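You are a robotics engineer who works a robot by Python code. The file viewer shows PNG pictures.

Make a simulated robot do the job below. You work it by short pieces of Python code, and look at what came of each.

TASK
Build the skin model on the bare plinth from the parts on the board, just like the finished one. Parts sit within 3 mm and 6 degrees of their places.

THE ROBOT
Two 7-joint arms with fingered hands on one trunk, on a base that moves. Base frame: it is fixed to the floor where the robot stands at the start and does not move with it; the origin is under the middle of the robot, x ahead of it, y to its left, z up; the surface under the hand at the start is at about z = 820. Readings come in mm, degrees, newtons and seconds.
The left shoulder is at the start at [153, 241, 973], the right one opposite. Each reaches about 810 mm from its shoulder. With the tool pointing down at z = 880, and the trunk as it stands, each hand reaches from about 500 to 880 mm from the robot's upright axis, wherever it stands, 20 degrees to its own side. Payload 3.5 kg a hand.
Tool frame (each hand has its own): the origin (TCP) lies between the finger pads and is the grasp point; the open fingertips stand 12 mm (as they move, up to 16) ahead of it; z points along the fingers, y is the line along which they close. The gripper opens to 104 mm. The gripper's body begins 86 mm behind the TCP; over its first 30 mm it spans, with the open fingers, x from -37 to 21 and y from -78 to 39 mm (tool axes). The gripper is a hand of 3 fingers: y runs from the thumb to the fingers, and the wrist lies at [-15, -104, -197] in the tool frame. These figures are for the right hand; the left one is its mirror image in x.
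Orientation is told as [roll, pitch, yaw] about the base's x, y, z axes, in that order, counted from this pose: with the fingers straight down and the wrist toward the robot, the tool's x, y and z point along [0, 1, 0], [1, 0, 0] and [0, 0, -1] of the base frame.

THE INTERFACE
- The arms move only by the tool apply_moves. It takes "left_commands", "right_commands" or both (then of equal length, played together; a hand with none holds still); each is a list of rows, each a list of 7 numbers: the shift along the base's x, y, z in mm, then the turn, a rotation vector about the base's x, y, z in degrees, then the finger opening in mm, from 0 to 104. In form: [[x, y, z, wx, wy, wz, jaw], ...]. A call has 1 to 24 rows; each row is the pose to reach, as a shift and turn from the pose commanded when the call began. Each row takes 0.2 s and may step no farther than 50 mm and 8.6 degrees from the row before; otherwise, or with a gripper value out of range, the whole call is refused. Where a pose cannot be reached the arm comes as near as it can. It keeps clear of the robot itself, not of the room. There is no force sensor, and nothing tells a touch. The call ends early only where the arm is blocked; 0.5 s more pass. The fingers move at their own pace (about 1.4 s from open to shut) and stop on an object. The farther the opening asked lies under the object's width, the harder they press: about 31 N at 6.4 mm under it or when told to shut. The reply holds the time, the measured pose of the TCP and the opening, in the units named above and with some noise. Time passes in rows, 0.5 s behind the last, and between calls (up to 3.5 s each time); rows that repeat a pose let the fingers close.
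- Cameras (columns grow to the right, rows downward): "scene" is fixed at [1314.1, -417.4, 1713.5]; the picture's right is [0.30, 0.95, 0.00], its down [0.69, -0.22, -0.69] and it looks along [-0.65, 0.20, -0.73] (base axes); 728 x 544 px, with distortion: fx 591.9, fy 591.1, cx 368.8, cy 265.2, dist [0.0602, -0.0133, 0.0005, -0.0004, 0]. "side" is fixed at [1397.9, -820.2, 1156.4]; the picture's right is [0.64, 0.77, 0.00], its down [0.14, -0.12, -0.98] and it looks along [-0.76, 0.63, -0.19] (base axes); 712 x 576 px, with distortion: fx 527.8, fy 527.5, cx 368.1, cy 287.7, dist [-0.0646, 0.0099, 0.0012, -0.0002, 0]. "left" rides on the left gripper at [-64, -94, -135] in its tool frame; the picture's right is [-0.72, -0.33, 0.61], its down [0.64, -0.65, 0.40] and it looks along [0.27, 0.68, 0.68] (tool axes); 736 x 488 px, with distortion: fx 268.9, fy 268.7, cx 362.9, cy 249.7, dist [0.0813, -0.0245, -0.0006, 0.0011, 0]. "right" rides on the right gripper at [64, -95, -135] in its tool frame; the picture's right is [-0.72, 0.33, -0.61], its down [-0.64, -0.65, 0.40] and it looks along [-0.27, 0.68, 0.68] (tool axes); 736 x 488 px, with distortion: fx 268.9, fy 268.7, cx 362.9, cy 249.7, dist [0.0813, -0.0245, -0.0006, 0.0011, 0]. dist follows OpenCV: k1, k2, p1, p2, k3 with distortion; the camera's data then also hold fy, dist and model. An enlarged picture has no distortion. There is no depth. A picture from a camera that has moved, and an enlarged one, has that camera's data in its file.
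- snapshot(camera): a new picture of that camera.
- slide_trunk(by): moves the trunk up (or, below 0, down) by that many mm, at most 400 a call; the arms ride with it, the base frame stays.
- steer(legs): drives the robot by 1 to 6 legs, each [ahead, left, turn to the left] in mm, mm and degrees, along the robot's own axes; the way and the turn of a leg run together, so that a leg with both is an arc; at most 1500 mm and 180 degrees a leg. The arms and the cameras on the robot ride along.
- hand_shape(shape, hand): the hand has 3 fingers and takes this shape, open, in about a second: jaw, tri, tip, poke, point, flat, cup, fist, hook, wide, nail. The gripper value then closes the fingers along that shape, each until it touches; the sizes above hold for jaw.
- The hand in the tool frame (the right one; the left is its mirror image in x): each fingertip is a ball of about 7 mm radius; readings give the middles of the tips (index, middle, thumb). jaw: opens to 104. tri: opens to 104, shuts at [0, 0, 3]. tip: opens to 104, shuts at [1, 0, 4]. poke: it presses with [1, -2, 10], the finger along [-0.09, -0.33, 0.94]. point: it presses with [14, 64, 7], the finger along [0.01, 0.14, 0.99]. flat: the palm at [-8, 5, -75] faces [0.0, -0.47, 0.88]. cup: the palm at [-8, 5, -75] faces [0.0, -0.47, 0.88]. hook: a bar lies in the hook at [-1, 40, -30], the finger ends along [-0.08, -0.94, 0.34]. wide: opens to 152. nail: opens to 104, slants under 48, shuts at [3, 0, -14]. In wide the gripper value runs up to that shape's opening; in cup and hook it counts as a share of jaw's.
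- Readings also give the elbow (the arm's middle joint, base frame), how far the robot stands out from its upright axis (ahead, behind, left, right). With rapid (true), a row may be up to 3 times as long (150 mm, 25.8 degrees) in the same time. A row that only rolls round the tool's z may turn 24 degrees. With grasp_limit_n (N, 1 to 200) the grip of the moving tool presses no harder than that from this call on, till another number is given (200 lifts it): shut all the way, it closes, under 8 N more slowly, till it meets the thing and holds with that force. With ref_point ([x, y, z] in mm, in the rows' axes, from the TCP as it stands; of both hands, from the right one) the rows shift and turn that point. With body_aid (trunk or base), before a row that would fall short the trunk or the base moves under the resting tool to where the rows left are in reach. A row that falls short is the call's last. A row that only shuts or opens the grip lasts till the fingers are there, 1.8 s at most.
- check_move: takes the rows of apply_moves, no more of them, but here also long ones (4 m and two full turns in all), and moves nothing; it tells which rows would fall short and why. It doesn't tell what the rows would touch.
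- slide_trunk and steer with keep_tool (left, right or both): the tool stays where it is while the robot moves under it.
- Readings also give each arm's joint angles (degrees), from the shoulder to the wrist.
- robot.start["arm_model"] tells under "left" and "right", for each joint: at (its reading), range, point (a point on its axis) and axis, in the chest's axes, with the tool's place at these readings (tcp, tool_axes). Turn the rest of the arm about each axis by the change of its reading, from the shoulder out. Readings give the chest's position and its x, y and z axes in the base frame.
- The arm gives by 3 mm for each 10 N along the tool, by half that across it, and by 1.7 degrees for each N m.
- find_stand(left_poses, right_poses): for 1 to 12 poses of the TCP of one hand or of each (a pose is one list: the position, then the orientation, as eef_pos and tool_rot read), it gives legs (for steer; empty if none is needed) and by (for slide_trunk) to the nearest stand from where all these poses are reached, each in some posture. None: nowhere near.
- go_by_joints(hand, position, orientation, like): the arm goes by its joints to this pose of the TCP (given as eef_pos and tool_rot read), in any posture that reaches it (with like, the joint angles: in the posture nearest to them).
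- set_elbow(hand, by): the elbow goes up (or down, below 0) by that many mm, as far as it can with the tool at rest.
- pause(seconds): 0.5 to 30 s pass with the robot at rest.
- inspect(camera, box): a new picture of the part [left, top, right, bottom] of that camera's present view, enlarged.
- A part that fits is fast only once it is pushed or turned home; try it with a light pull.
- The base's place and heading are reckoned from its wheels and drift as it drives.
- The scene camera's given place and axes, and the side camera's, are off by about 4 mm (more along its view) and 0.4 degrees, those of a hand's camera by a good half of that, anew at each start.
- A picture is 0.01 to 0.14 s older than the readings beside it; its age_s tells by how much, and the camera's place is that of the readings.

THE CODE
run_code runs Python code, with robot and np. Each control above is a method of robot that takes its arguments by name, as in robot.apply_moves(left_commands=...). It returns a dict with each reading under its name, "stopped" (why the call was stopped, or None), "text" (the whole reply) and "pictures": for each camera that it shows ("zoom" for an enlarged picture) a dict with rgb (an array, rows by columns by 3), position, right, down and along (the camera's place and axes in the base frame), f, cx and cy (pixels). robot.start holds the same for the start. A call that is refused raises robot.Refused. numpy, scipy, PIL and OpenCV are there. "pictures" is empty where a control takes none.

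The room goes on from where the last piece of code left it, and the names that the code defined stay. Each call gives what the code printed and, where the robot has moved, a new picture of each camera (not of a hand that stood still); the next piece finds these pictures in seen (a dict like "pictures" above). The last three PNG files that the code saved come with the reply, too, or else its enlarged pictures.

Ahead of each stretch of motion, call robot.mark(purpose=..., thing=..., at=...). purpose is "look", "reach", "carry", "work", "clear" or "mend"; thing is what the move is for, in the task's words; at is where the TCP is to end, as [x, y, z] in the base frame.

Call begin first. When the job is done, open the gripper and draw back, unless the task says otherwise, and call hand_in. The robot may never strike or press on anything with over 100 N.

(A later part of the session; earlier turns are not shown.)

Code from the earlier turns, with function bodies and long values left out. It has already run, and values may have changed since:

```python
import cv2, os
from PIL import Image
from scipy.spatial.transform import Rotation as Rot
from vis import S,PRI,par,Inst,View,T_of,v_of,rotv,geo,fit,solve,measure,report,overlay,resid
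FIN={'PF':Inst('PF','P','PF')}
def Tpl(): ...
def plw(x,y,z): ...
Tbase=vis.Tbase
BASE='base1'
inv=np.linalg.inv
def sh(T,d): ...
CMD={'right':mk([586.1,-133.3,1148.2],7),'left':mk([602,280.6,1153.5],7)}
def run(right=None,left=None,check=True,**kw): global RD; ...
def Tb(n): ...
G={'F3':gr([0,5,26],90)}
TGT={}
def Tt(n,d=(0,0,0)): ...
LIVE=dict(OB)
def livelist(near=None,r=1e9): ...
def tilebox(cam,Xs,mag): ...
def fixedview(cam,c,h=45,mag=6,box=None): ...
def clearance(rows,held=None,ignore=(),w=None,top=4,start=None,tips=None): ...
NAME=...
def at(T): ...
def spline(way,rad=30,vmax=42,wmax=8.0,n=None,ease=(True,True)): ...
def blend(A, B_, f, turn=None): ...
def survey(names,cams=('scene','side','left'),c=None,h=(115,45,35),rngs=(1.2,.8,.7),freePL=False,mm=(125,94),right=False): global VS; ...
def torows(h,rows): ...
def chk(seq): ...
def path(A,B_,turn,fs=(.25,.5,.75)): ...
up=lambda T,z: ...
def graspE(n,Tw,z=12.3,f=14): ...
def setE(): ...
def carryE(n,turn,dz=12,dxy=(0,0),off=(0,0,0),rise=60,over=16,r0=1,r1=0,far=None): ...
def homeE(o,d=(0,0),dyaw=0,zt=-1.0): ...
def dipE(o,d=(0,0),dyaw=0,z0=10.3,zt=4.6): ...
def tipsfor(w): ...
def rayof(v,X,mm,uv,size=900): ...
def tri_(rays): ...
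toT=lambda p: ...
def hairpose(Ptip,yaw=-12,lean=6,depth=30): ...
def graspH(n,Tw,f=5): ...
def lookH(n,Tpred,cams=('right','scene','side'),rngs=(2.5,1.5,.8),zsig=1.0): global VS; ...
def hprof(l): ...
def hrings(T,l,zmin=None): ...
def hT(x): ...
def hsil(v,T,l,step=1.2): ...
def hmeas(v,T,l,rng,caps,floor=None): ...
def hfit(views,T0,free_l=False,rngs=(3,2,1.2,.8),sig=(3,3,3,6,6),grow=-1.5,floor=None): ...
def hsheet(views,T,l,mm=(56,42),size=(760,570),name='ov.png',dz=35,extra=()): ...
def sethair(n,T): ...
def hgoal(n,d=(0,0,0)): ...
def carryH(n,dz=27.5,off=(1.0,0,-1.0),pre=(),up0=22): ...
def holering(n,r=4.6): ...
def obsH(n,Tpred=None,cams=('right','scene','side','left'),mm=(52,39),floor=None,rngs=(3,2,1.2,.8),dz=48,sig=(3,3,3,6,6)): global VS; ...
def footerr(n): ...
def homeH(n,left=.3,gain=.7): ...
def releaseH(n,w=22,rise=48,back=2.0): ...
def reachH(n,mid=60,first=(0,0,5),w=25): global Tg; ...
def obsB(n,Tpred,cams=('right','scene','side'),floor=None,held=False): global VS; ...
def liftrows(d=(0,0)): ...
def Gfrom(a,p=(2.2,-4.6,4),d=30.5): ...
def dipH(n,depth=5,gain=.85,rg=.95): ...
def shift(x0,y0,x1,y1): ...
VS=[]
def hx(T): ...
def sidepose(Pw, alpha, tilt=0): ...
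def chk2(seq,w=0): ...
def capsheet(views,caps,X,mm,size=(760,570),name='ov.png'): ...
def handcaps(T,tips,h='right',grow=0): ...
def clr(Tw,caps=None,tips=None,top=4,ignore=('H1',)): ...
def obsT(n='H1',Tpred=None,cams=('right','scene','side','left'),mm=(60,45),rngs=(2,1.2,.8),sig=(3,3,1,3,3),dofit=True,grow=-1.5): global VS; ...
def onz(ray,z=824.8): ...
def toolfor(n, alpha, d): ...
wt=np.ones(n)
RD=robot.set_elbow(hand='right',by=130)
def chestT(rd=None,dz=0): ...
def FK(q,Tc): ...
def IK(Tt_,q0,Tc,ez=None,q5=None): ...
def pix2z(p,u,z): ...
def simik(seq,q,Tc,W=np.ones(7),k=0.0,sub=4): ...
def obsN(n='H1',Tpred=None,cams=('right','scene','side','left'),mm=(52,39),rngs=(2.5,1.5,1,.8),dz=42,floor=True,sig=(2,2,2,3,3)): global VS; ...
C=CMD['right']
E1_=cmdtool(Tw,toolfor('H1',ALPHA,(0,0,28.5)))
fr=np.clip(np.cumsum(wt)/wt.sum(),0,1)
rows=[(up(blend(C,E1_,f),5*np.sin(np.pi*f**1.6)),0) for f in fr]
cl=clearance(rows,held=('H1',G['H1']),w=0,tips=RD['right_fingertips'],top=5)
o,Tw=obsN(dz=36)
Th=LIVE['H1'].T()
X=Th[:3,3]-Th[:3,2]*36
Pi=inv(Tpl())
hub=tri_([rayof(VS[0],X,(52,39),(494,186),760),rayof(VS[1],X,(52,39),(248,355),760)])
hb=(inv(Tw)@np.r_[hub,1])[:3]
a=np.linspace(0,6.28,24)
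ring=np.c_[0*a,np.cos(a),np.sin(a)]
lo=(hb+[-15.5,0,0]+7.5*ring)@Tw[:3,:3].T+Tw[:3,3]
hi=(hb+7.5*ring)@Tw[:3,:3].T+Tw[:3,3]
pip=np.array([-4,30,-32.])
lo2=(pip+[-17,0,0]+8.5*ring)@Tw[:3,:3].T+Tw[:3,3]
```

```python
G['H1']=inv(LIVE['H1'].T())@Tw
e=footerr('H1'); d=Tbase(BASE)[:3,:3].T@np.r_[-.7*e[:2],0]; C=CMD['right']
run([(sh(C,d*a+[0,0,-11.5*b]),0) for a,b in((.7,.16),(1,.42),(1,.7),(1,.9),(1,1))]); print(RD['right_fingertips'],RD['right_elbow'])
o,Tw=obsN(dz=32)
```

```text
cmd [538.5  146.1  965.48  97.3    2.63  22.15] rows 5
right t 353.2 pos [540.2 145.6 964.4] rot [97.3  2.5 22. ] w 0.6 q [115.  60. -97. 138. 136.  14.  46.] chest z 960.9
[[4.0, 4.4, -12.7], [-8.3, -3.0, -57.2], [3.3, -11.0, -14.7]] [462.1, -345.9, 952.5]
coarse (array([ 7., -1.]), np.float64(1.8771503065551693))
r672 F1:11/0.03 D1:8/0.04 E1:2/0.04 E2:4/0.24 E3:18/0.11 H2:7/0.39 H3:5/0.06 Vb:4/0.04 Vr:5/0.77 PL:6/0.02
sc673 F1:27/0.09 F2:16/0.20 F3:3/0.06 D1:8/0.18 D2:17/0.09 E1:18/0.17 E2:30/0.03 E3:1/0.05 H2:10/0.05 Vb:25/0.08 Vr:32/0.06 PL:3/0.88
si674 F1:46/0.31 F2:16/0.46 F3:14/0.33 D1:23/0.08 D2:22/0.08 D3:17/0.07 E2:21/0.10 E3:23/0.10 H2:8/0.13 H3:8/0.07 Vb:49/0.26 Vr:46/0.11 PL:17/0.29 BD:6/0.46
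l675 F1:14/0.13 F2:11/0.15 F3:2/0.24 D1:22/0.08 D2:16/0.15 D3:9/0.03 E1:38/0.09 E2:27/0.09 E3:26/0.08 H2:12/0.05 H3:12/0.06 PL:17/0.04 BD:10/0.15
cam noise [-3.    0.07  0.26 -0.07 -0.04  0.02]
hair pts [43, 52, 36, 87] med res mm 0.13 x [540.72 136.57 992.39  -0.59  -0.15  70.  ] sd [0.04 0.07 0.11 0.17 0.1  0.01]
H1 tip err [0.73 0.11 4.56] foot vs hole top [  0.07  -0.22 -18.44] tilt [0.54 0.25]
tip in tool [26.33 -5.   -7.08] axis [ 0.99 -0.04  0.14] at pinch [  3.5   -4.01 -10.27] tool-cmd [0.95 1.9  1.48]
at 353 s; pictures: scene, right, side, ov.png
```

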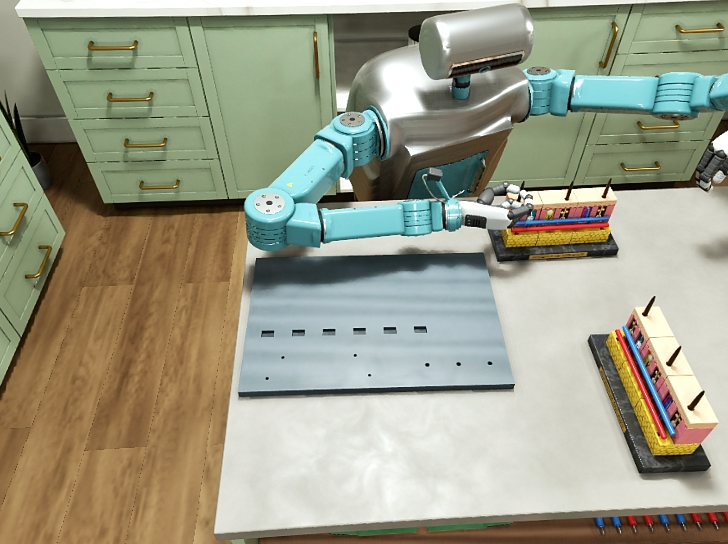

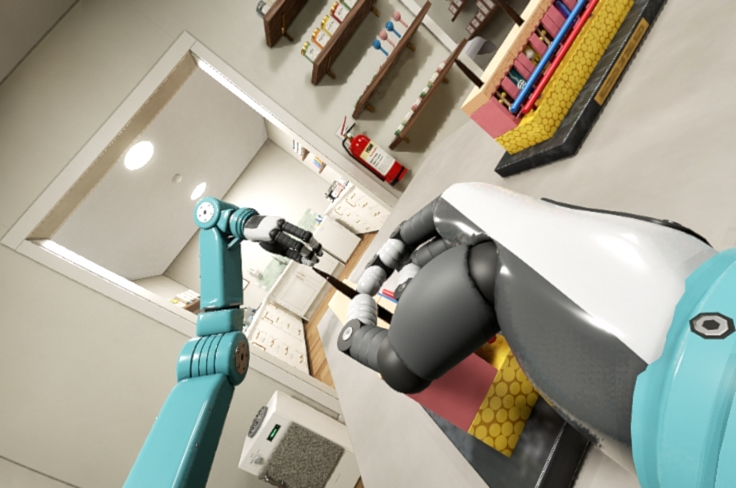

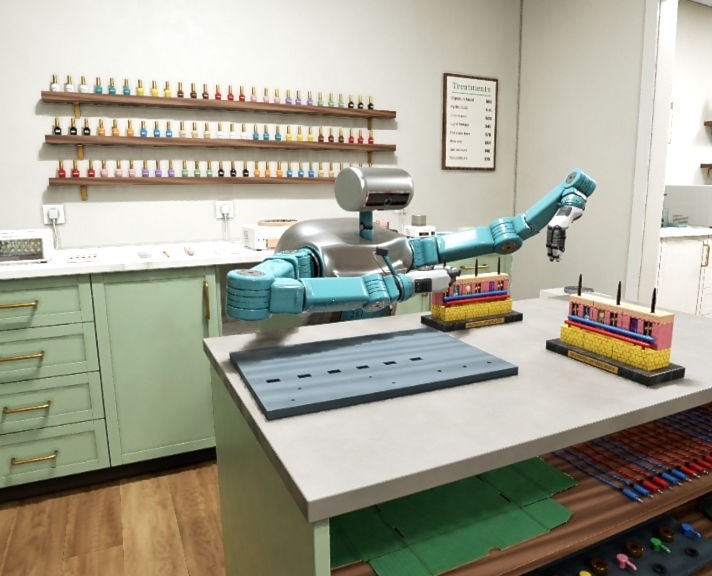

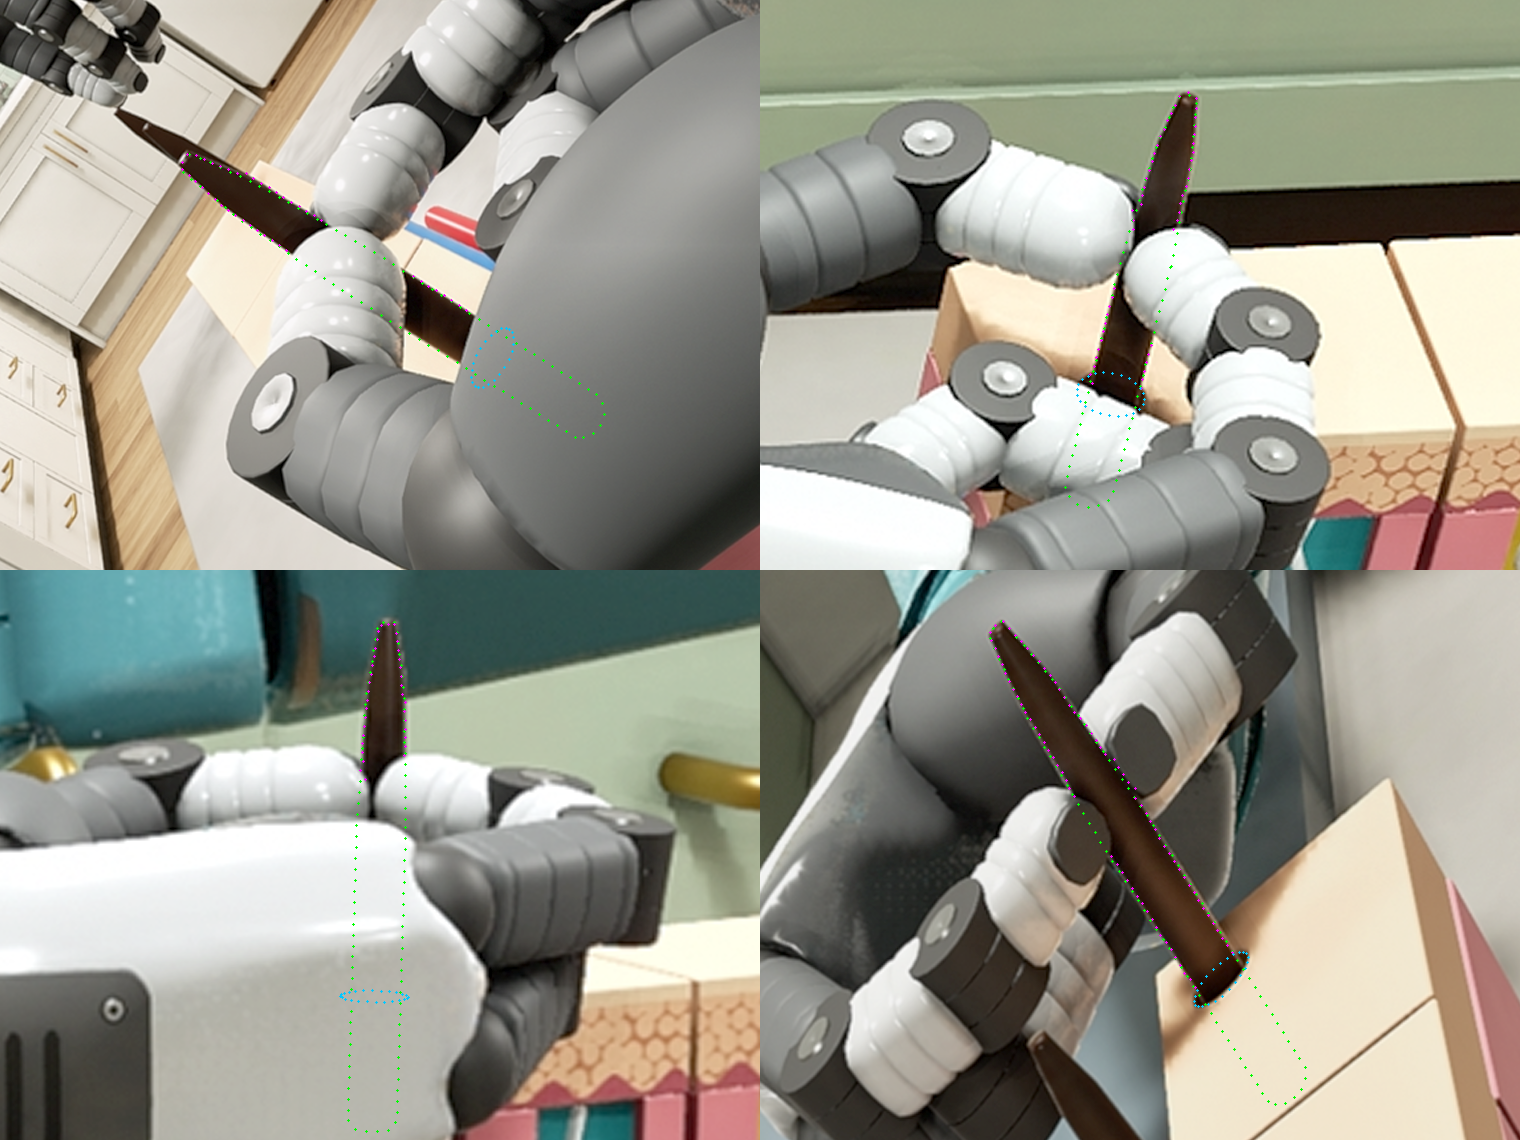

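```python
C=CMD['right']; bz=-C[:3,2].copy(); bz[2]=0; bz/=np.linalg.norm(bz); by=C[:3,1].copy(); by[2]=0; by/=np.linalg.norm(by)
P1=C[:3,3]+bz*38+[0,0,16]-by*3; Eend=sh(C,bz*70+by*95+[0,0,95])
way=[(C,22),(sh(C,P1-C[:3,3]),22),(Eend,70)]
rows=[(C,22)]+spline(way,rad=22,vmax=32,ease=((.15,.4,.7),(.25,.6)))
print(np.array([np.r_[r[0][:3,3],r[1]] for r in rows]).round(0)); print(simik([r[0] for r in rows],RD['right_joint angles'],chestT())[:,[3,4,5,9]].round(0).T)
cl=clearance(rows[1:],w=22,tips=[[3.2,17,-14],[-9.3,-4.9,-47],[3.7,-19,-15.2]],top=6); print(robot.check_move(right_commands=torows('right',rows))['text'])
```

```text
[[ 539.  146.  965.   22.]
 [ 540.  143.  967.   22.]
 [ 543.  133.  971.   22.]
 [ 550.  118.  980.   22.]
 [ 569.  111.  997.   31.]
 [ 591.  113. 1013.   41.]
 [ 613.  114. 1030.   51.]
 [ 634.  116. 1046.   61.]
 [ 647.  117. 1056.   67.]
 [ 653.  117. 1060.   70.]]
[[138. 138. 138. 137. 133. 128. 122. 116. 113. 111.]
 [137. 136. 135. 132. 132. 134. 135. 136. 137. 137.]
 [ 14.  13.  10.   5.  -1.  -5.  -9. -13. -15. -16.]
 [955. 954. 950. 941. 936. 938. 940. 943. 945. 946.]]
clearance [('hand-H1', 6.0, 1), ('hand-E1', 11.7, 1), ('hand-Ic', 22.5, 1), ('hand-D1', 23.6, 1), ('hand-It', 32.0, 1), ('hand-E2', 42.0, 1)]
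every row is in reach
right fingertips at the last pose, as now bent (base frame): [[663.0, 106.0, 1062.0], [671.0, 63.0, 1045.0], [649.0, 98.0, 1062.0]]
at 353 s; pictures: scene, side
```

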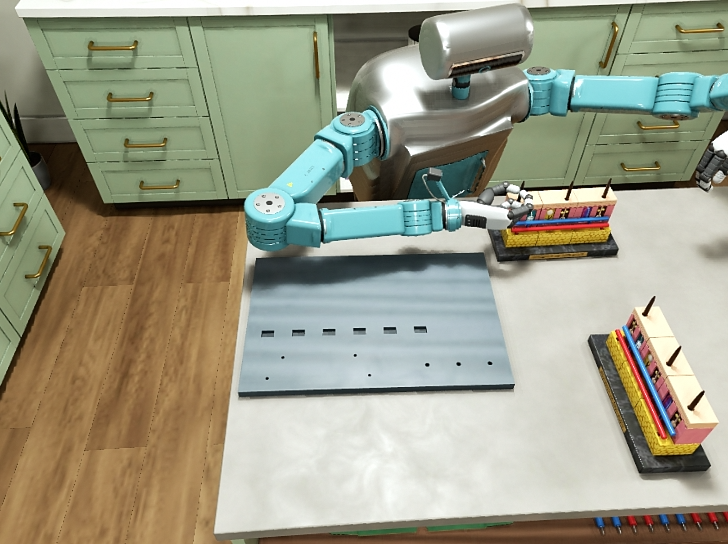

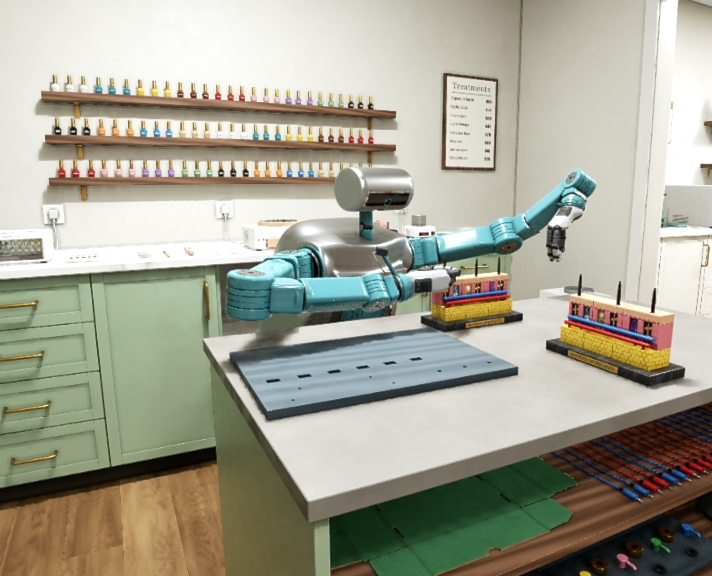

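```python
Eend=C.copy(); Eend[:3,:3]=Rot.from_euler('z',-20,degrees=True).as_matrix()@C[:3,:3]; Eend[:3,3]=[618,15,1062]
way=[(C,22),(sh(C,P1-C[:3,3]),22),(Eend,64)]
rows=[(C,22)]+spline(way,rad=22,vmax=32,ease=((.15,.4,.7),(.25,.6)))
sm=simik([r[0] for r in rows],RD['right_joint angles'],chestT()); print(sm[:,[3,4,5,9]].round(0).T)
cl=clearance(rows[1:],w=22,tips=[[3.2,17,-14],[-9.3,-4.9,-47],[3.7,-19,-15.2]],top=4)
assert sm[:,9].min()>925 and cl[0][1][0]>5
robot.mark(purpose='clear',thing=NAME['H1'],at=at(Eend))
run(rows); print(RD['right_fingertips'],RD['right_elbow'])
Tq=LIVE['H1'].T(); Tq[2,3]-=5.5; o,_=obsH('H1',Tpred=Tq,cams=('scene','side','left'),dz=25)
```

```text
[[ 138.  138.  138.  137.  137.  137.  137.  136.  135.  135.]
 [ 137.  136.  135.  131.  134.  139.  146.  155.  160.  163.]
 [  14.   13.   10.    3.    3.    4.    5.    5.    5.    5.]
 [ 955.  953.  949.  938.  952.  970.  985. 1000. 1008. 1006.]]
clearance [('hand-H1', 6.1, 1), ('hand-E1', 11.8, 1), ('hand-Ic', 22.6, 1), ('hand-D1', 23.7, 1)]
cmd [ 618.     15.   1062.     97.3     2.63    2.15] rows 10
right t 357.1 pos [ 619.3   16.2 1061.7] rot [97.5  2.6  2.3] w 63.6 q [ 171.   78. -135.  134.  161.    5.   40.] chest z 961.0
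[[-0.4, 38.6, -2.7], [-7.9, -4.1, -48.1], [0.0, -39.2, -3.2]] [351.8, -406.9, 1011.0]
sc678 F1:38/0.12 F2:16/0.22 F3:3/0.08 D1:35/0.14 D2:17/0.11 E1:46/0.04 E2:30/0.02 E3:3/0.01 H2:10/0.02 Vb:36/0.10 Vr:35/0.04 PL:9/0.78
si679 F1:46/0.31 F2:16/0.46 F3:14/0.33 D1:43/0.13 D2:22/0.11 D3:17/0.07 E1:43/0.09 E2:26/0.11 E3:23/0.09 H2:8/0.12 H3:8/0.07 Vb:49/0.32 Vr:46/0.12 PL:19/0.29 BD:7/0.34
l680 F1:14/0.11 F2:11/0.13 F3:3/0.34 D1:22/0.08 D2:16/0.15 D3:11/0.04 E1:37/0.09 E2:27/0.09 E3:29/0.08 H2:12/0.04 H3:12/0.06 PL:19/0.04 BD:34/0.11
hair pts [63, 76, 85] med res mm 0.07 x [540.32 135.42 986.71   0.08  -0.01  70.  ] sd [0.06 0.08 0.12 0.19 0.13 0.01]
H1 tip err [-0.48  0.25 -1.12] foot vs hole top [ -0.38   0.28 -24.12] tilt [-0.09 -0.04]
at 357 s; pictures: scene, right, side, ov.png
```

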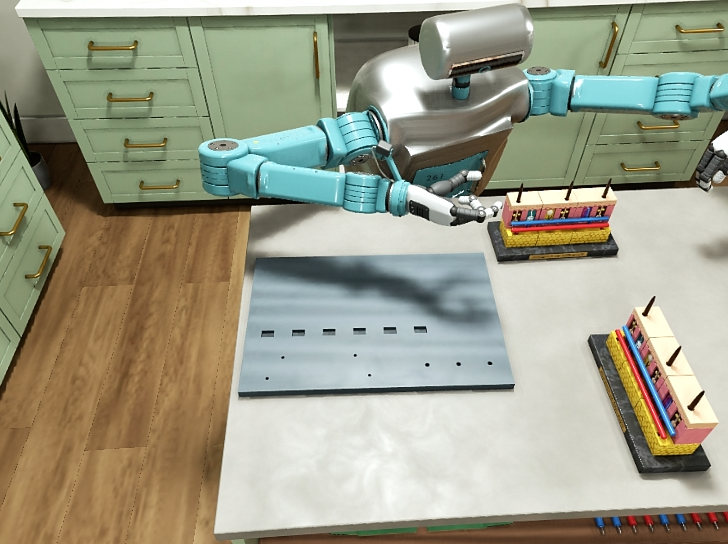

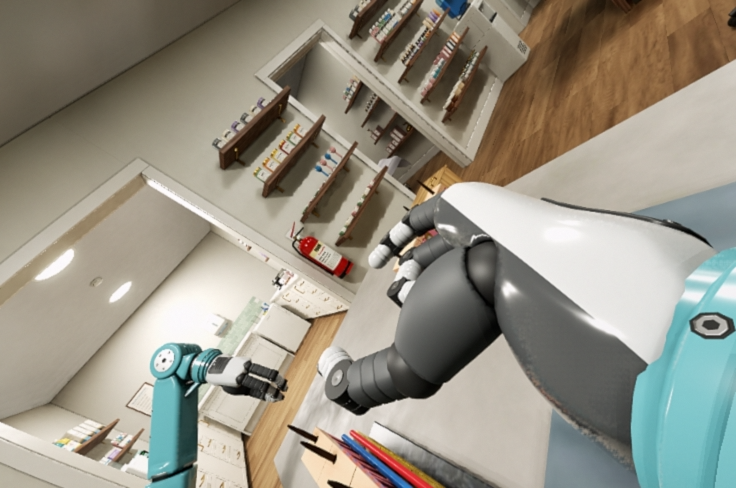

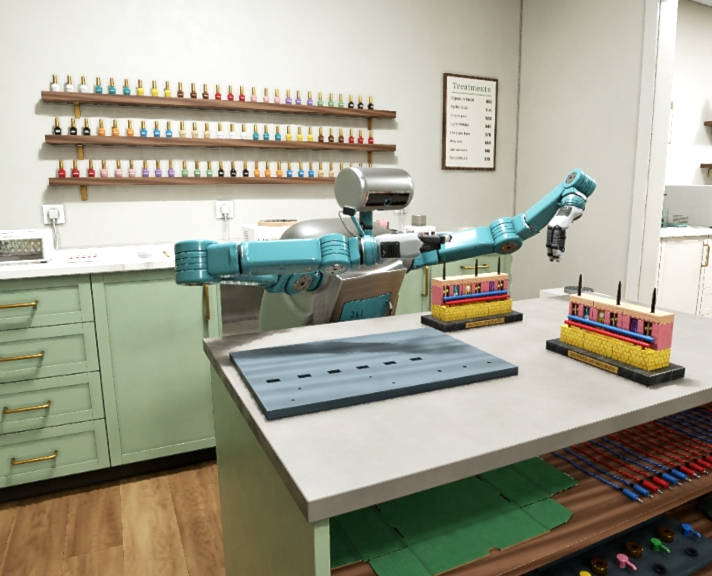

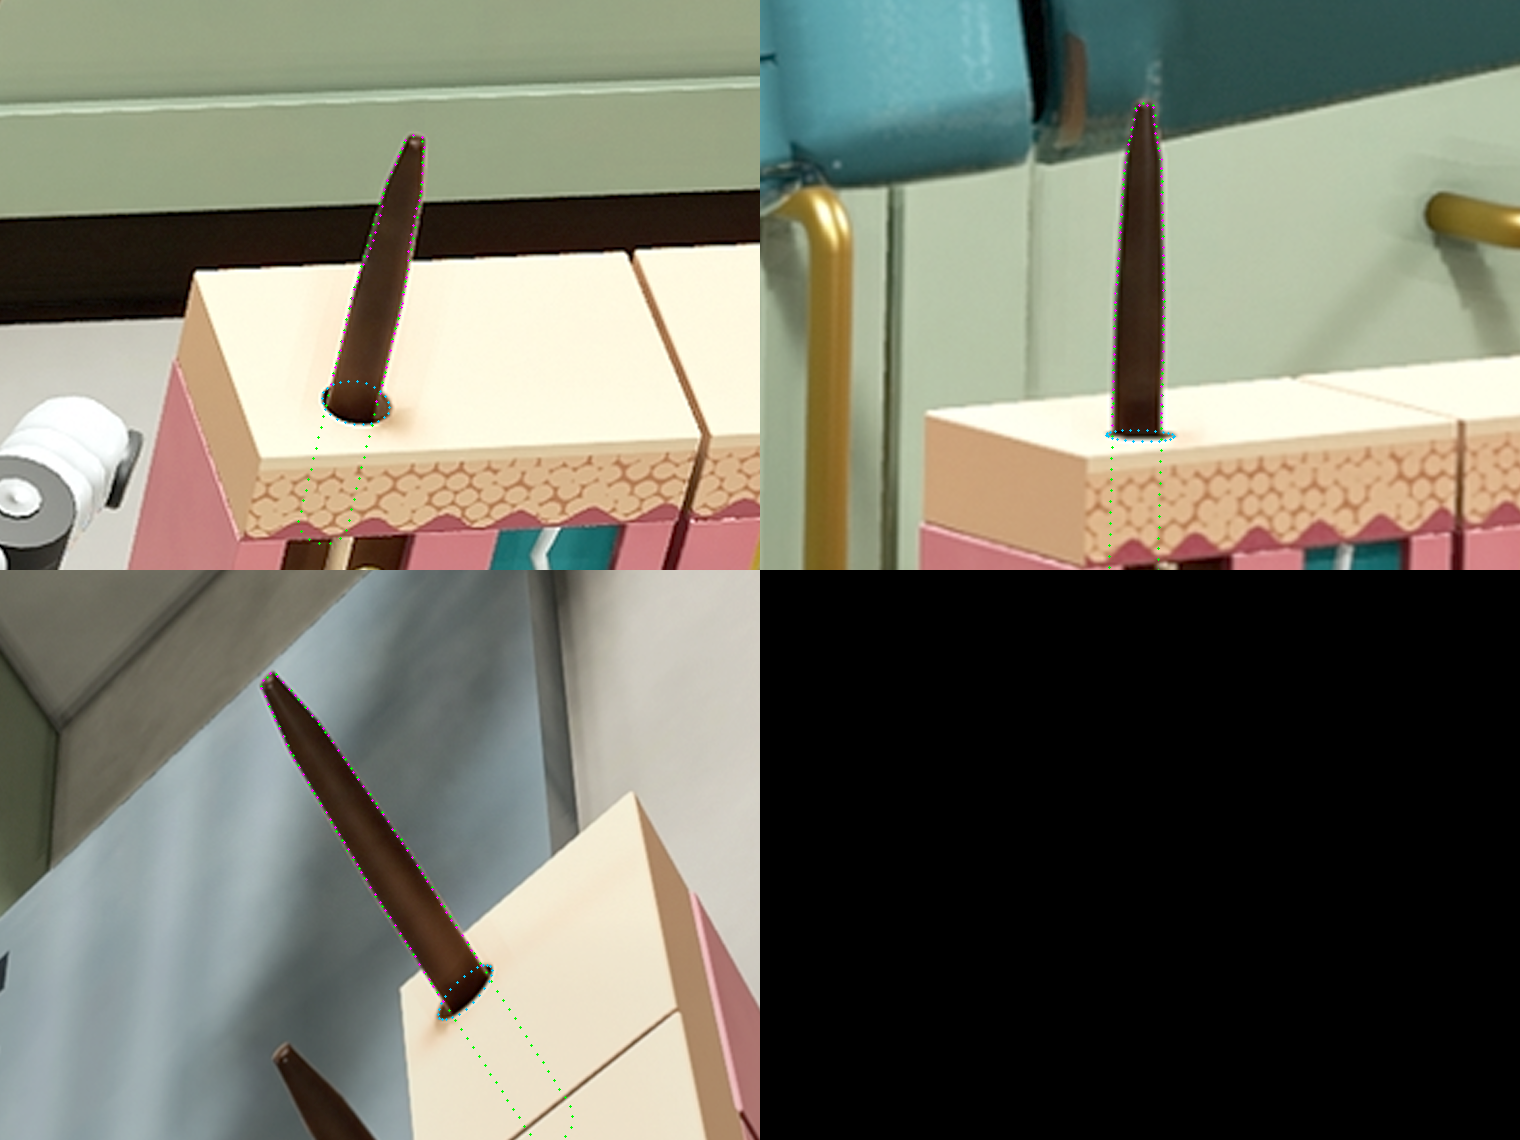

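```python
names=['F1','F2','F3','Vr','Vb','D1','D2','D3','E1','E2','E3']
p0=survey(names,c=plw(0,0,65),h=(125,52,85),mm=(150,112))
Rp=Tpl()[:3,:3]
for n in('H1','H2','H3'):
    Th,l=hfit(VS,hT(hx(LIVE[n].T())),rngs=(1.5,.8),floor=941.6); print(n,'tip err',(Th[:3,3]-hgoal(n)[:3,3])@Rp,'tilt',np.degrees(Th[:3,2]@Rp)[:2],'tip above E',Th[2,3]-LIVE['E'+n[1]].T()[2,3]-S['dE'][1])
VB=list(VS)
PF=FIN['PF'].T(); cF=(PF@np.array([0,0,65,1]))[:3]; ptsF=np.array([(PF@np.array([a*125,b*52,65+d*85,1]))[:3] for a in(-1,1) for b in(-1,1) for d in(-1,1)]); VF=[]
for cam in('scene','side'):
    v=fixedview(cam,cF,mag=5,box=tilebox(cam,ptsF,5)); v.insts=list(FIN.values()); VF.append(v)
fit(VF,[v.loc[1] for v in VF],(2,1.2,.7)); report(VF)
for n in('fH1','fH2','fH3'):
    Th,l=hfit(VF,hT(hx(FIN[n].T())),rngs=(2,1.2,.8),floor=PF[2,3]+99.5); print(n,(inv(PF)@Th)[:3,3],'tip above E',Th[2,3]-FIN['fE'+n[2]].T()[2,3]-S['dE'][1])
def rect(v,T,y=-20,s=5):
    X,Z=np.meshgrid(np.arange(-130,130,1/s),np.arange(155,-25,-1/s)); P=np.c_[X.ravel(),y+0*X.ravel(),Z.ravel()]@T[:3,:3].T+T[:3,3]; uv=v.proj(P)[0].astype(np.float32)
    return cv2.remap(v.p['rgb'],uv[:,0].reshape(X.shape),uv[:,1].reshape(X.shape),cv2.INTER_CUBIC)
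Image.fromarray(np.vstack([rect(VB[1],Tpl()),rect(VF[1],PF)])).save('cmp.png')
```

```text
sc693 F1:40/0.09 F2:16/0.05 F3:24/0.14 D1:36/0.12 D2:19/0.09 D3:19/0.09 E1:43/0.05 E2:30/0.04 E3:37/0.03 H2:10/0.05 H3:10/0.01 Vb:52/0.10 Vr:50/0.04 PL:37/0.19 BD:1/0.02 H1:10/0.07
si694 F1:46/0.12 F2:16/0.09 F3:29/0.15 D1:42/0.12 D2:21/0.13 D3:21/0.14 E1:38/0.13 E2:25/0.09 E3:31/0.12 Ia:1/0.12 Ib:1/0.02 H2:8/0.09 H3:8/0.03 Vb:50/0.15 Vr:52/0.07 PL:31/0.33 BD:8/0.13 H1:8/0.06
l695 F1:10/0.04 F2:13/0.07 F3:39/0.06 D1:23/0.03 D2:16/0.10 D3:37/0.04 E1:35/0.09 E2:28/0.09 E3:41/0.09 H2:12/0.03 H3:12/0.05 Vb:1/0.07 Vr:4/0.22 PL:59/0.03 BD:37/0.08 H1:12/0.10
F1 [ 0.04 -0.18  0.7   0.33 -0.2  -0.57]
F2 [ 0.02 -0.53  0.33 -0.91  0.09  0.22]
F3 [-0.49  0.09  0.66 -0.02  0.28  0.16]
Vr [-0.18 -0.3   0.09  1.35 -0.07 -0.04]
Vb [-0.7  -0.07 -0.21  3.37 -0.    0.14]
D1 [-0.34  0.53  0.17 -0.26 -0.3  -0.26]
D2 [ 0.69  0.66  0.18 -0.2  -0.35  0.47]
D3 [ 0.51  0.1   0.08 -0.34 -0.38  0.23]
E1 [-0.24 -0.34  0.39  0.12  0.04 -0.28]
E2 [-0.54 -0.49  0.37  0.17 -0.08 -0.42]
E3 [-0.12 -0.11  0.37  0.15 -0.03  0.32]
hair pts [63, 77, 85] med res mm 0.07 x [540.22 135.49 986.75   0.04  -0.04  70.  ] sd [0.06 0.08 0.12 0.19 0.13 0.01]
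H1 tip err [-0.43  0.36 -1.08] tilt [-0.06  0.  ] tip above E 45.860668547513015
hair pts [65, 77, 79] med res mm 0.03 x [562.68 230.84 986.65  -0.01   0.19  70.  ] sd [0.06 0.1  0.12 0.22 0.14 0.01]
H2 tip err [ 0.34 -0.11 -1.17] tilt [ 0.04 -0.21] tip above E 45.78084644050945
hair pts [65, 77, 72] med res mm 0.03 x [578.31 304.05 986.78   0.07  -0.04  70.  ] sd [0.07 0.11 0.12 0.25 0.16 0.01]
H3 tip err [ 0.73  0.5  -1.02] tilt [-0.09  0.  ] tip above E 45.93351364158197
sc696 PF:39/0.68 fF1:22/0.07 fD1:19/0.07 fE1:37/0.09 fH1:10/0.07 fF2:16/0.11 fD2:15/0.05 fE2:30/0.04 fH2:10/0.03 fF3:40/0.12 fD3:38/0.11 fE3:44/0.04 fH3:10/0.04 fVb:56/0.04 fVr:50/0.13
si697 PF:26/0.47 fF1:30/0.27 fD1:14/0.14 fE1:31/0.16 fH1:8/0.05 fF2:16/0.32 fD2:11/0.02 fE2:25/0.15 fH2:8/0.02 fF3:46/0.18 fD3:34/0.13 fE3:41/0.15 fH3:8/0.03 fVb:51/0.16 fVr:52/0.05
hair pts [57, 76] med res mm 0.03 x [859.57 200.75 987.69   0.15   0.06  70.  ] sd [0.19 0.3  0.21 0.86 0.53 0.01]
fH1 [-89.96   1.09 144.55] tip above E 46.13096234571118
hair pts [55, 76] med res mm 0.02 x [953.44 177.06 987.78   0.05  -0.01  70.  ] sd [0.16 0.31 0.21 0.95 0.49 0.01]
fH2 [  6.86   1.07 144.6 ] tip above E 46.14736571660582
hair pts [52, 76] med res mm 0.04 x [1025.96  158.77  987.83    0.4     0.13   70.  ] sd [0.14 0.3  0.21 1.1  0.48 0.01]
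fH3 [ 81.65   1.06 144.62] tip above E 46.06087414149671
at 357 s; pictures: ov.png, cmp.png
```

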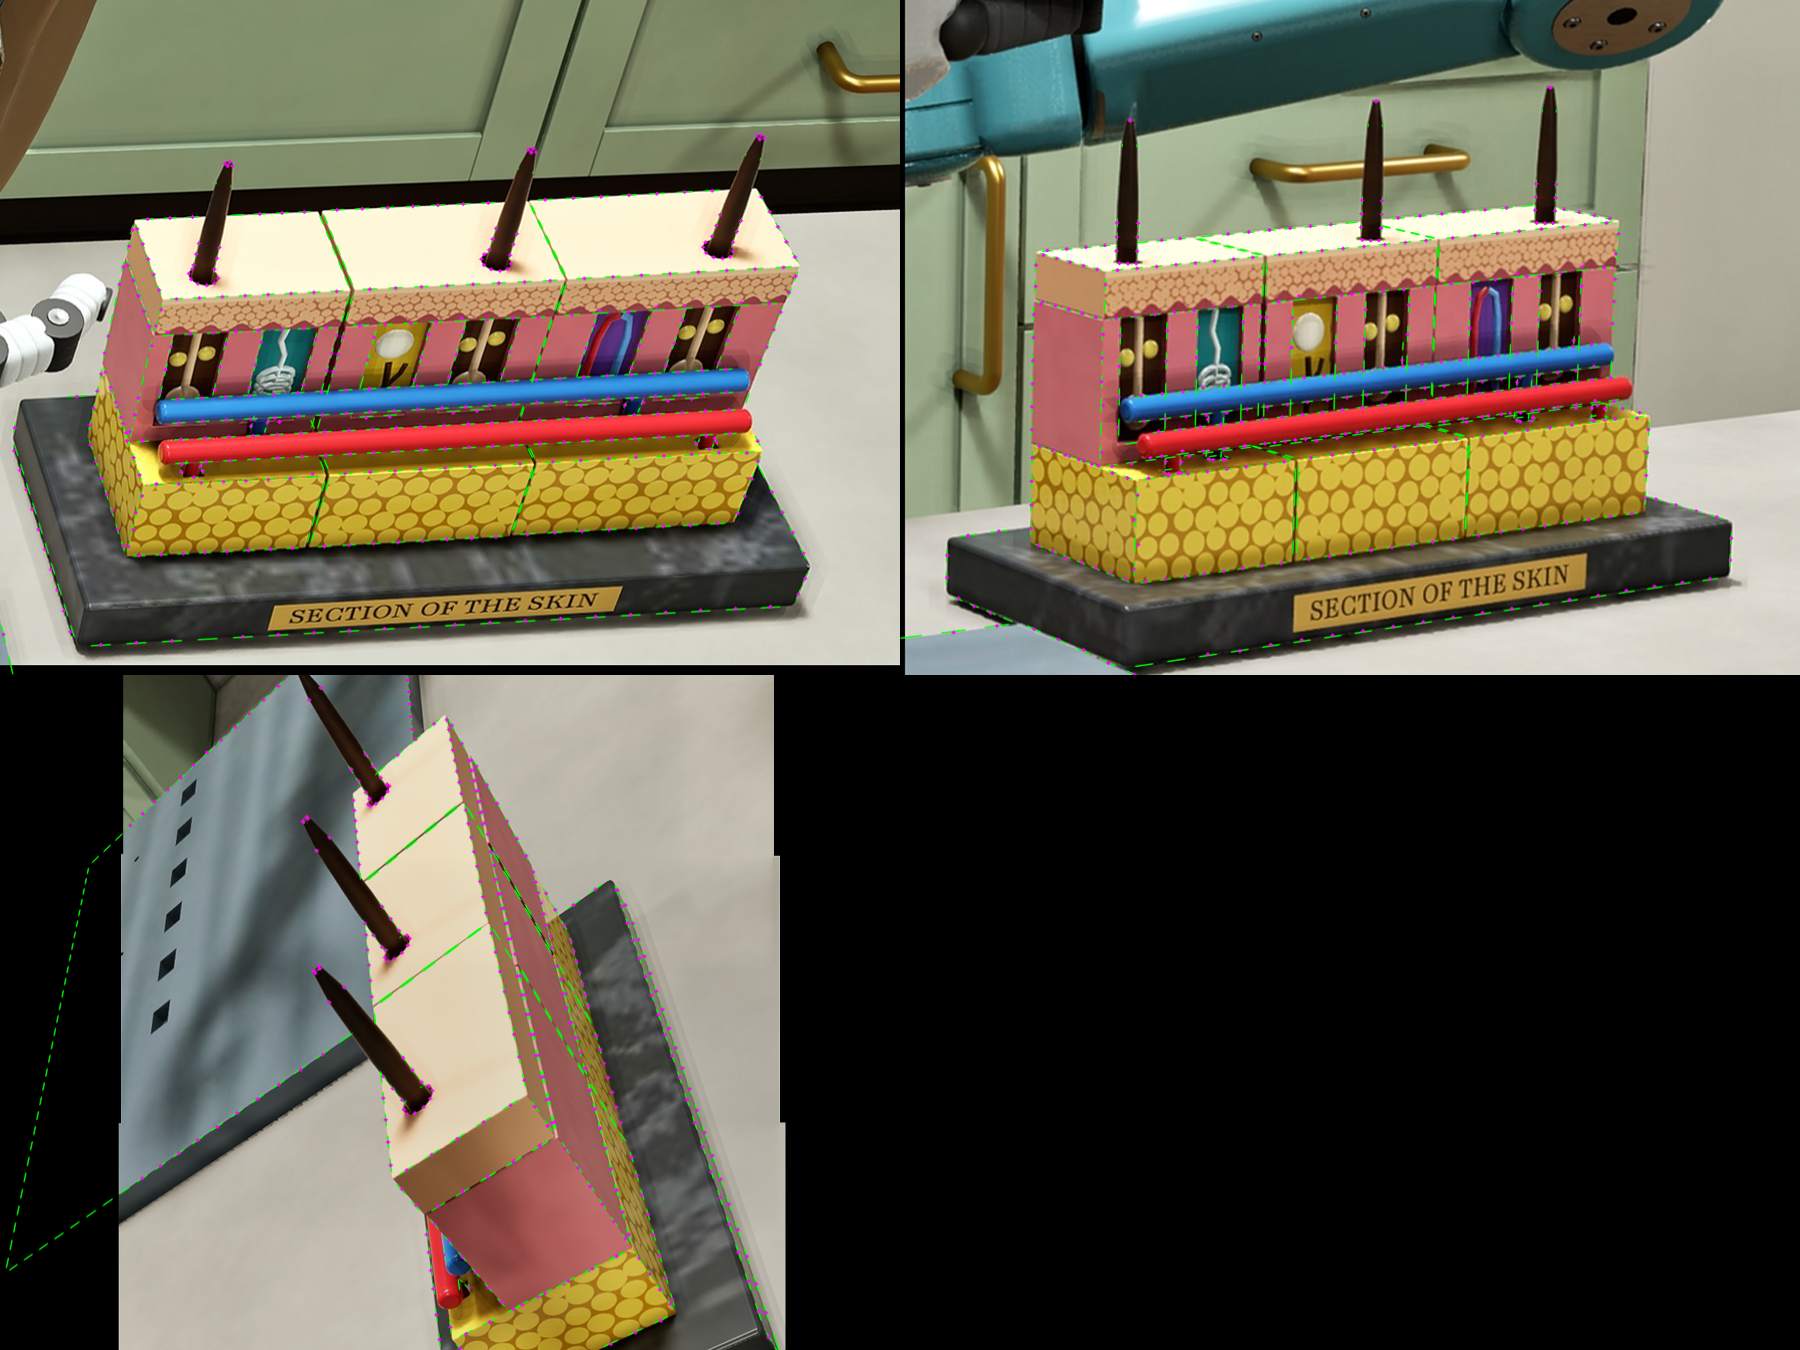

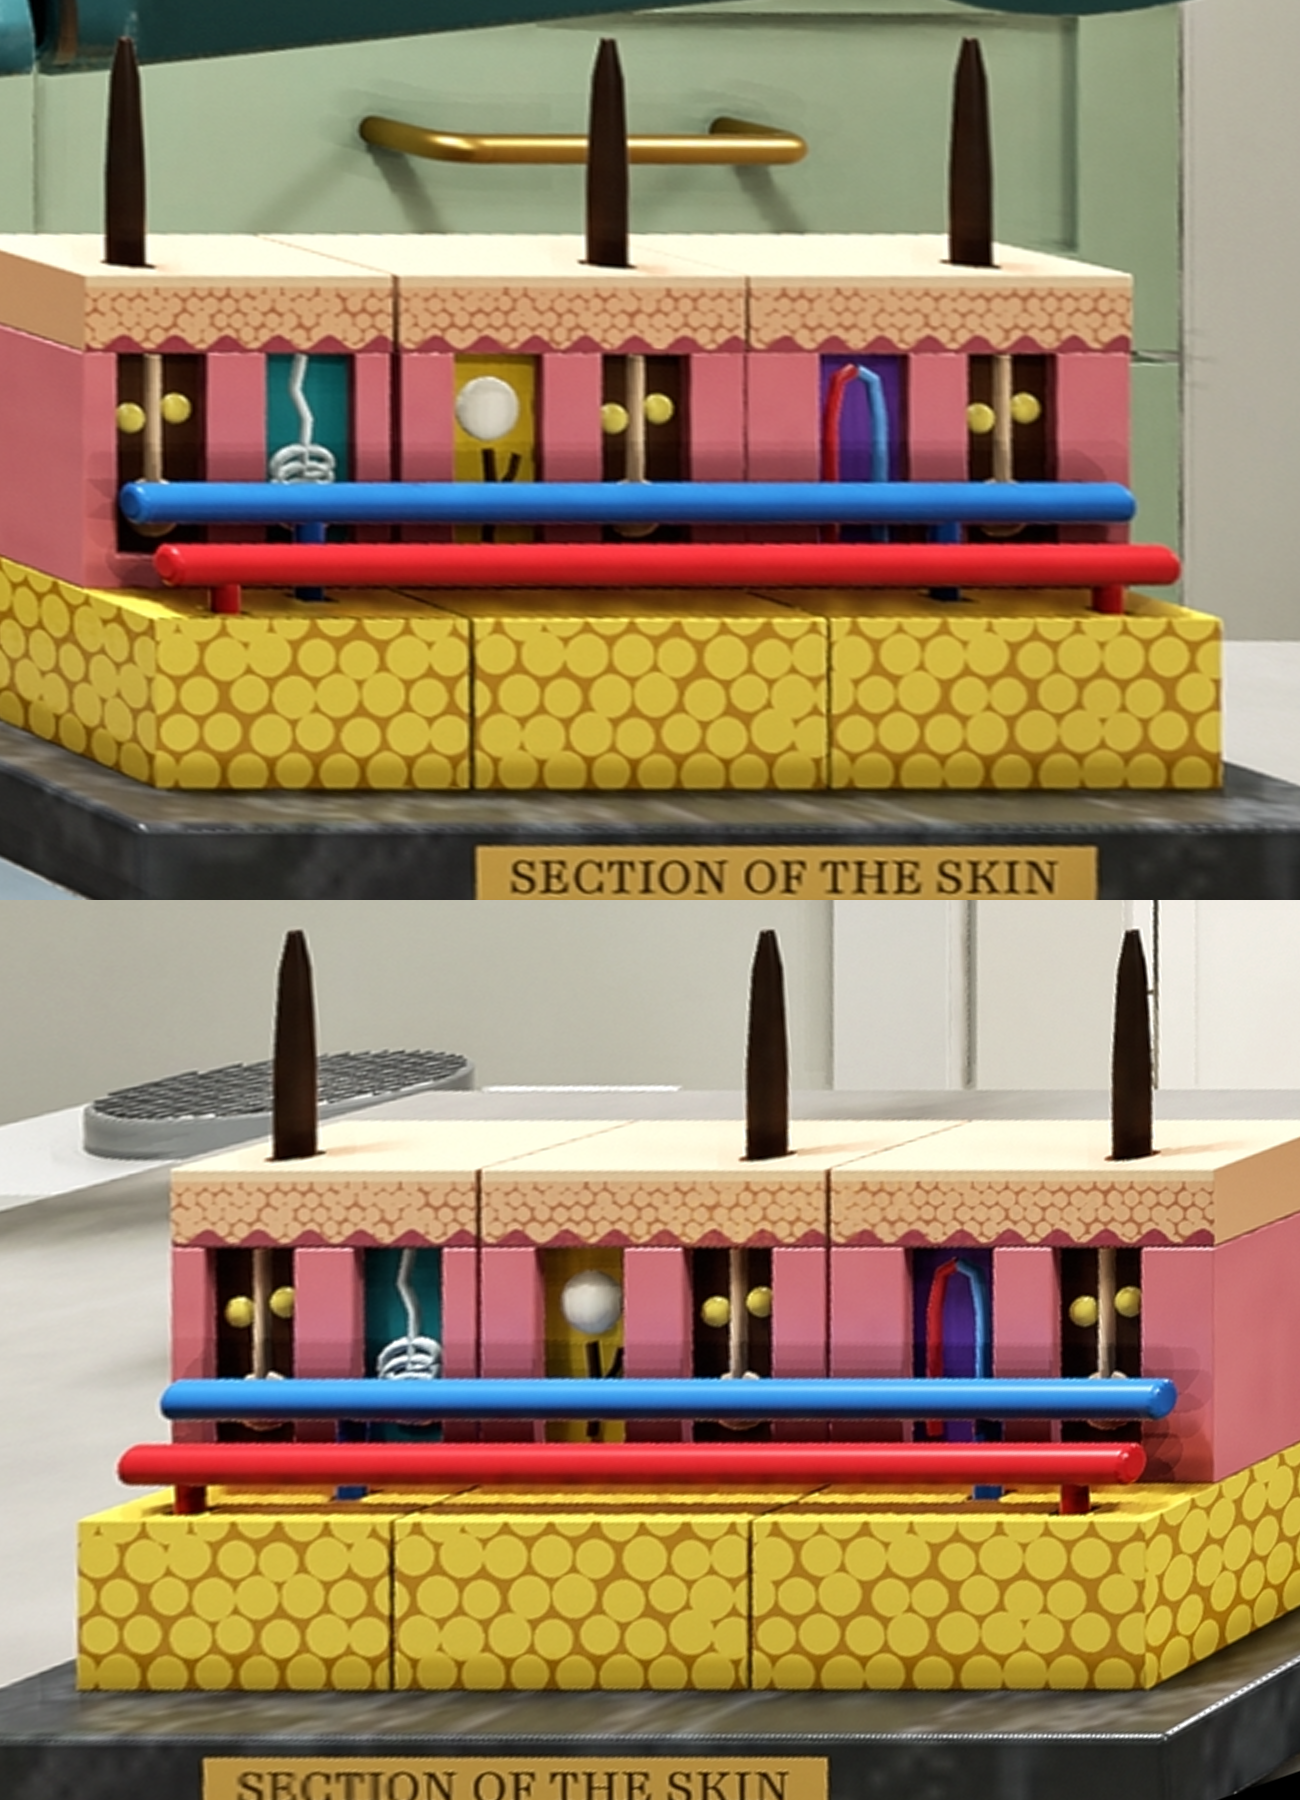

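```python
print(TGT['Vb'],TGT['Vr']); ims=[]
for sx in(-1,1):
    o=LIVE['Vb']; c=(o.T()@np.array([sx*S['dV'][3],0,-13,1]))[:3]; V4=[]
    for cam in('scene','side'):
        v=fixedview(cam,c,h=40); v.insts=[x for x in livelist(c,200) if x.name!='Vb']; V4.append(v)
    fit(V4,[v.loc[1] for v in V4],(1.2,.7))
    for v in V4:
        T=Tt('Vb'); u,z=v.proj(c[None]); ppm=v.p['f']/z[0]; s=700/(2*24*ppm); o_=u[0]-24*ppm
        im=cv2.warpAffine(v.p['rgb'],np.array([[s,0,-o_[0]*s],[0,s,-o_[1]*s]]),(700,700),flags=cv2.INTER_CUBIC); im=(255*(im/255.)**.7).astype(np.uint8); cam_=v.cam()[1]
        for zz in np.linspace(-5,-22,9):
            P=(T@np.array([sx*S['dV'][3],0,zz,1]))[:3]; n_=np.cross([0,0,1],P-cam_); n_/=np.linalg.norm(n_)
            for p in (v.proj(np.array([P+n_*S['dV'][2],P-n_*S['dV'][2]]))[0]-o_)*s: cv2.circle(im,tuple(p.round().astype(int).tolist()),2,(0,255,0),-1)
        ims.append(im)
Image.fromarray(np.vstack([np.hstack(ims[:2]),np.hstack(ims[2:])])).save('ov.png')
```

```text
[-0.1, -15.0, 53.4] [-0.04, -24.15, 43.4]
at 357 s; pictures: ov.png
```

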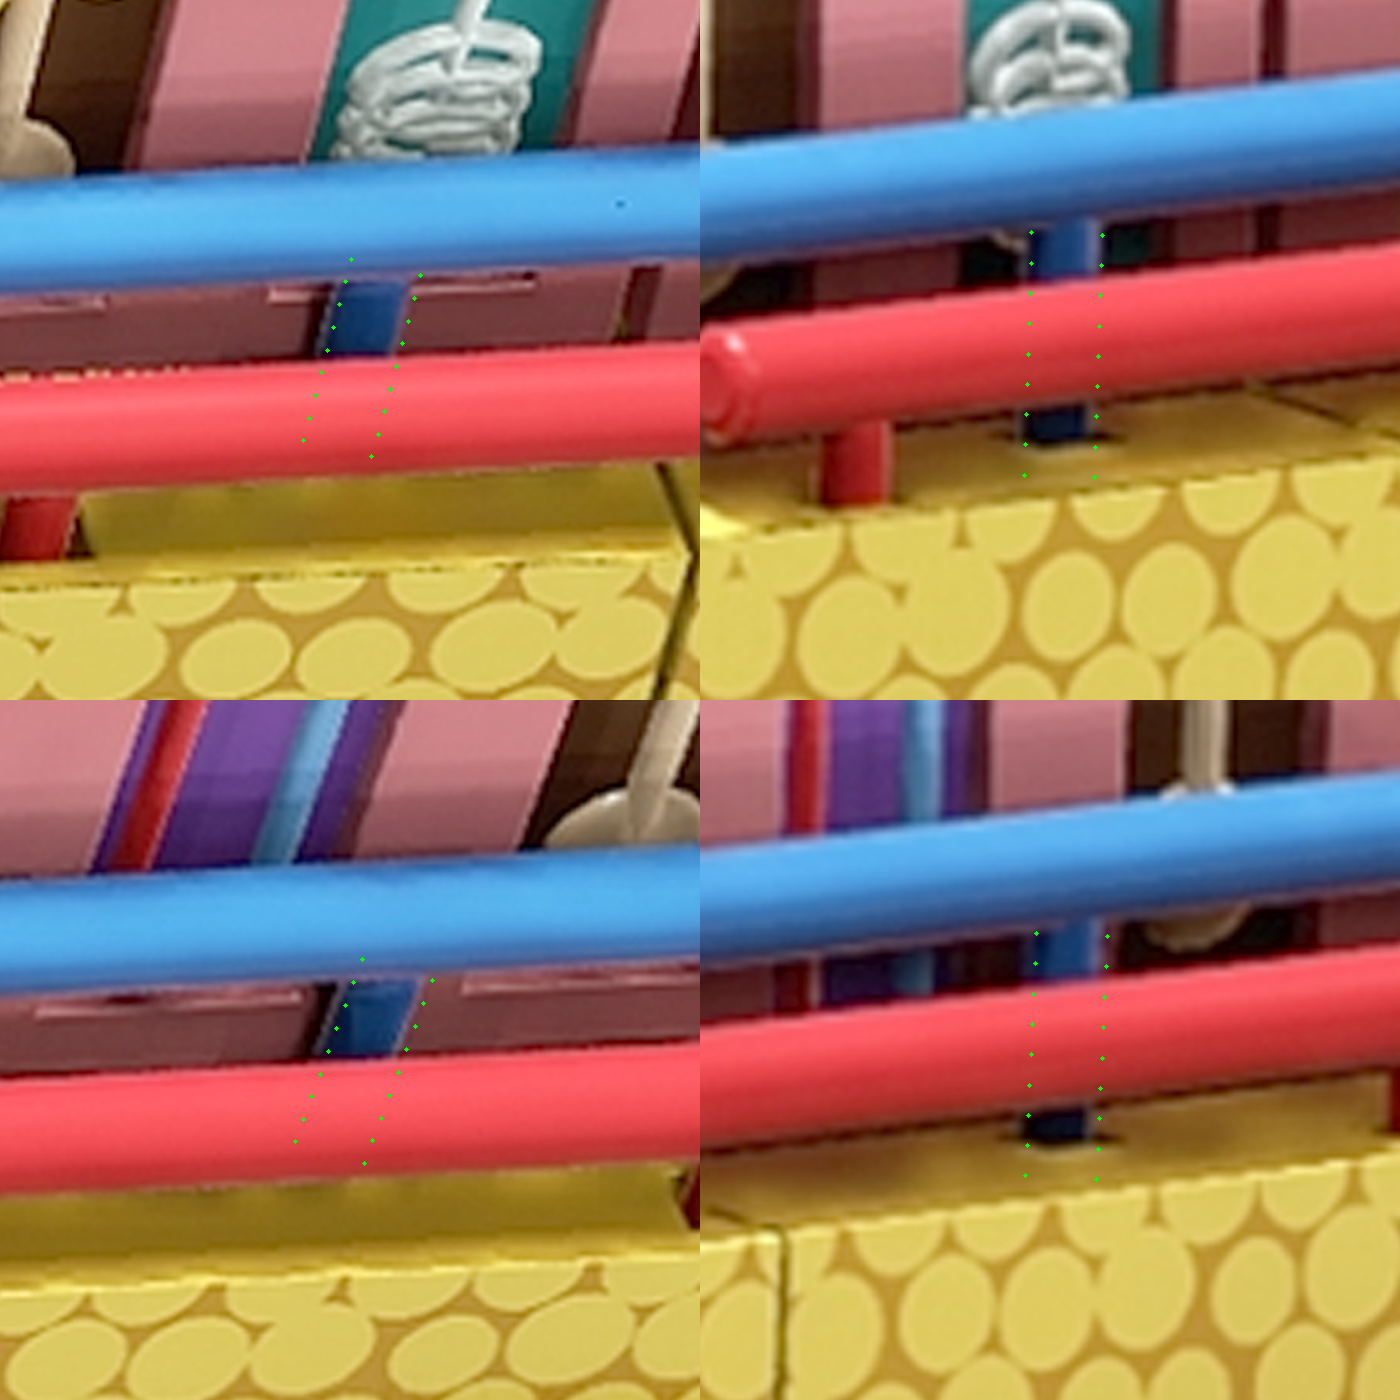

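Request:
hand_in()

```text
Handed in.
```

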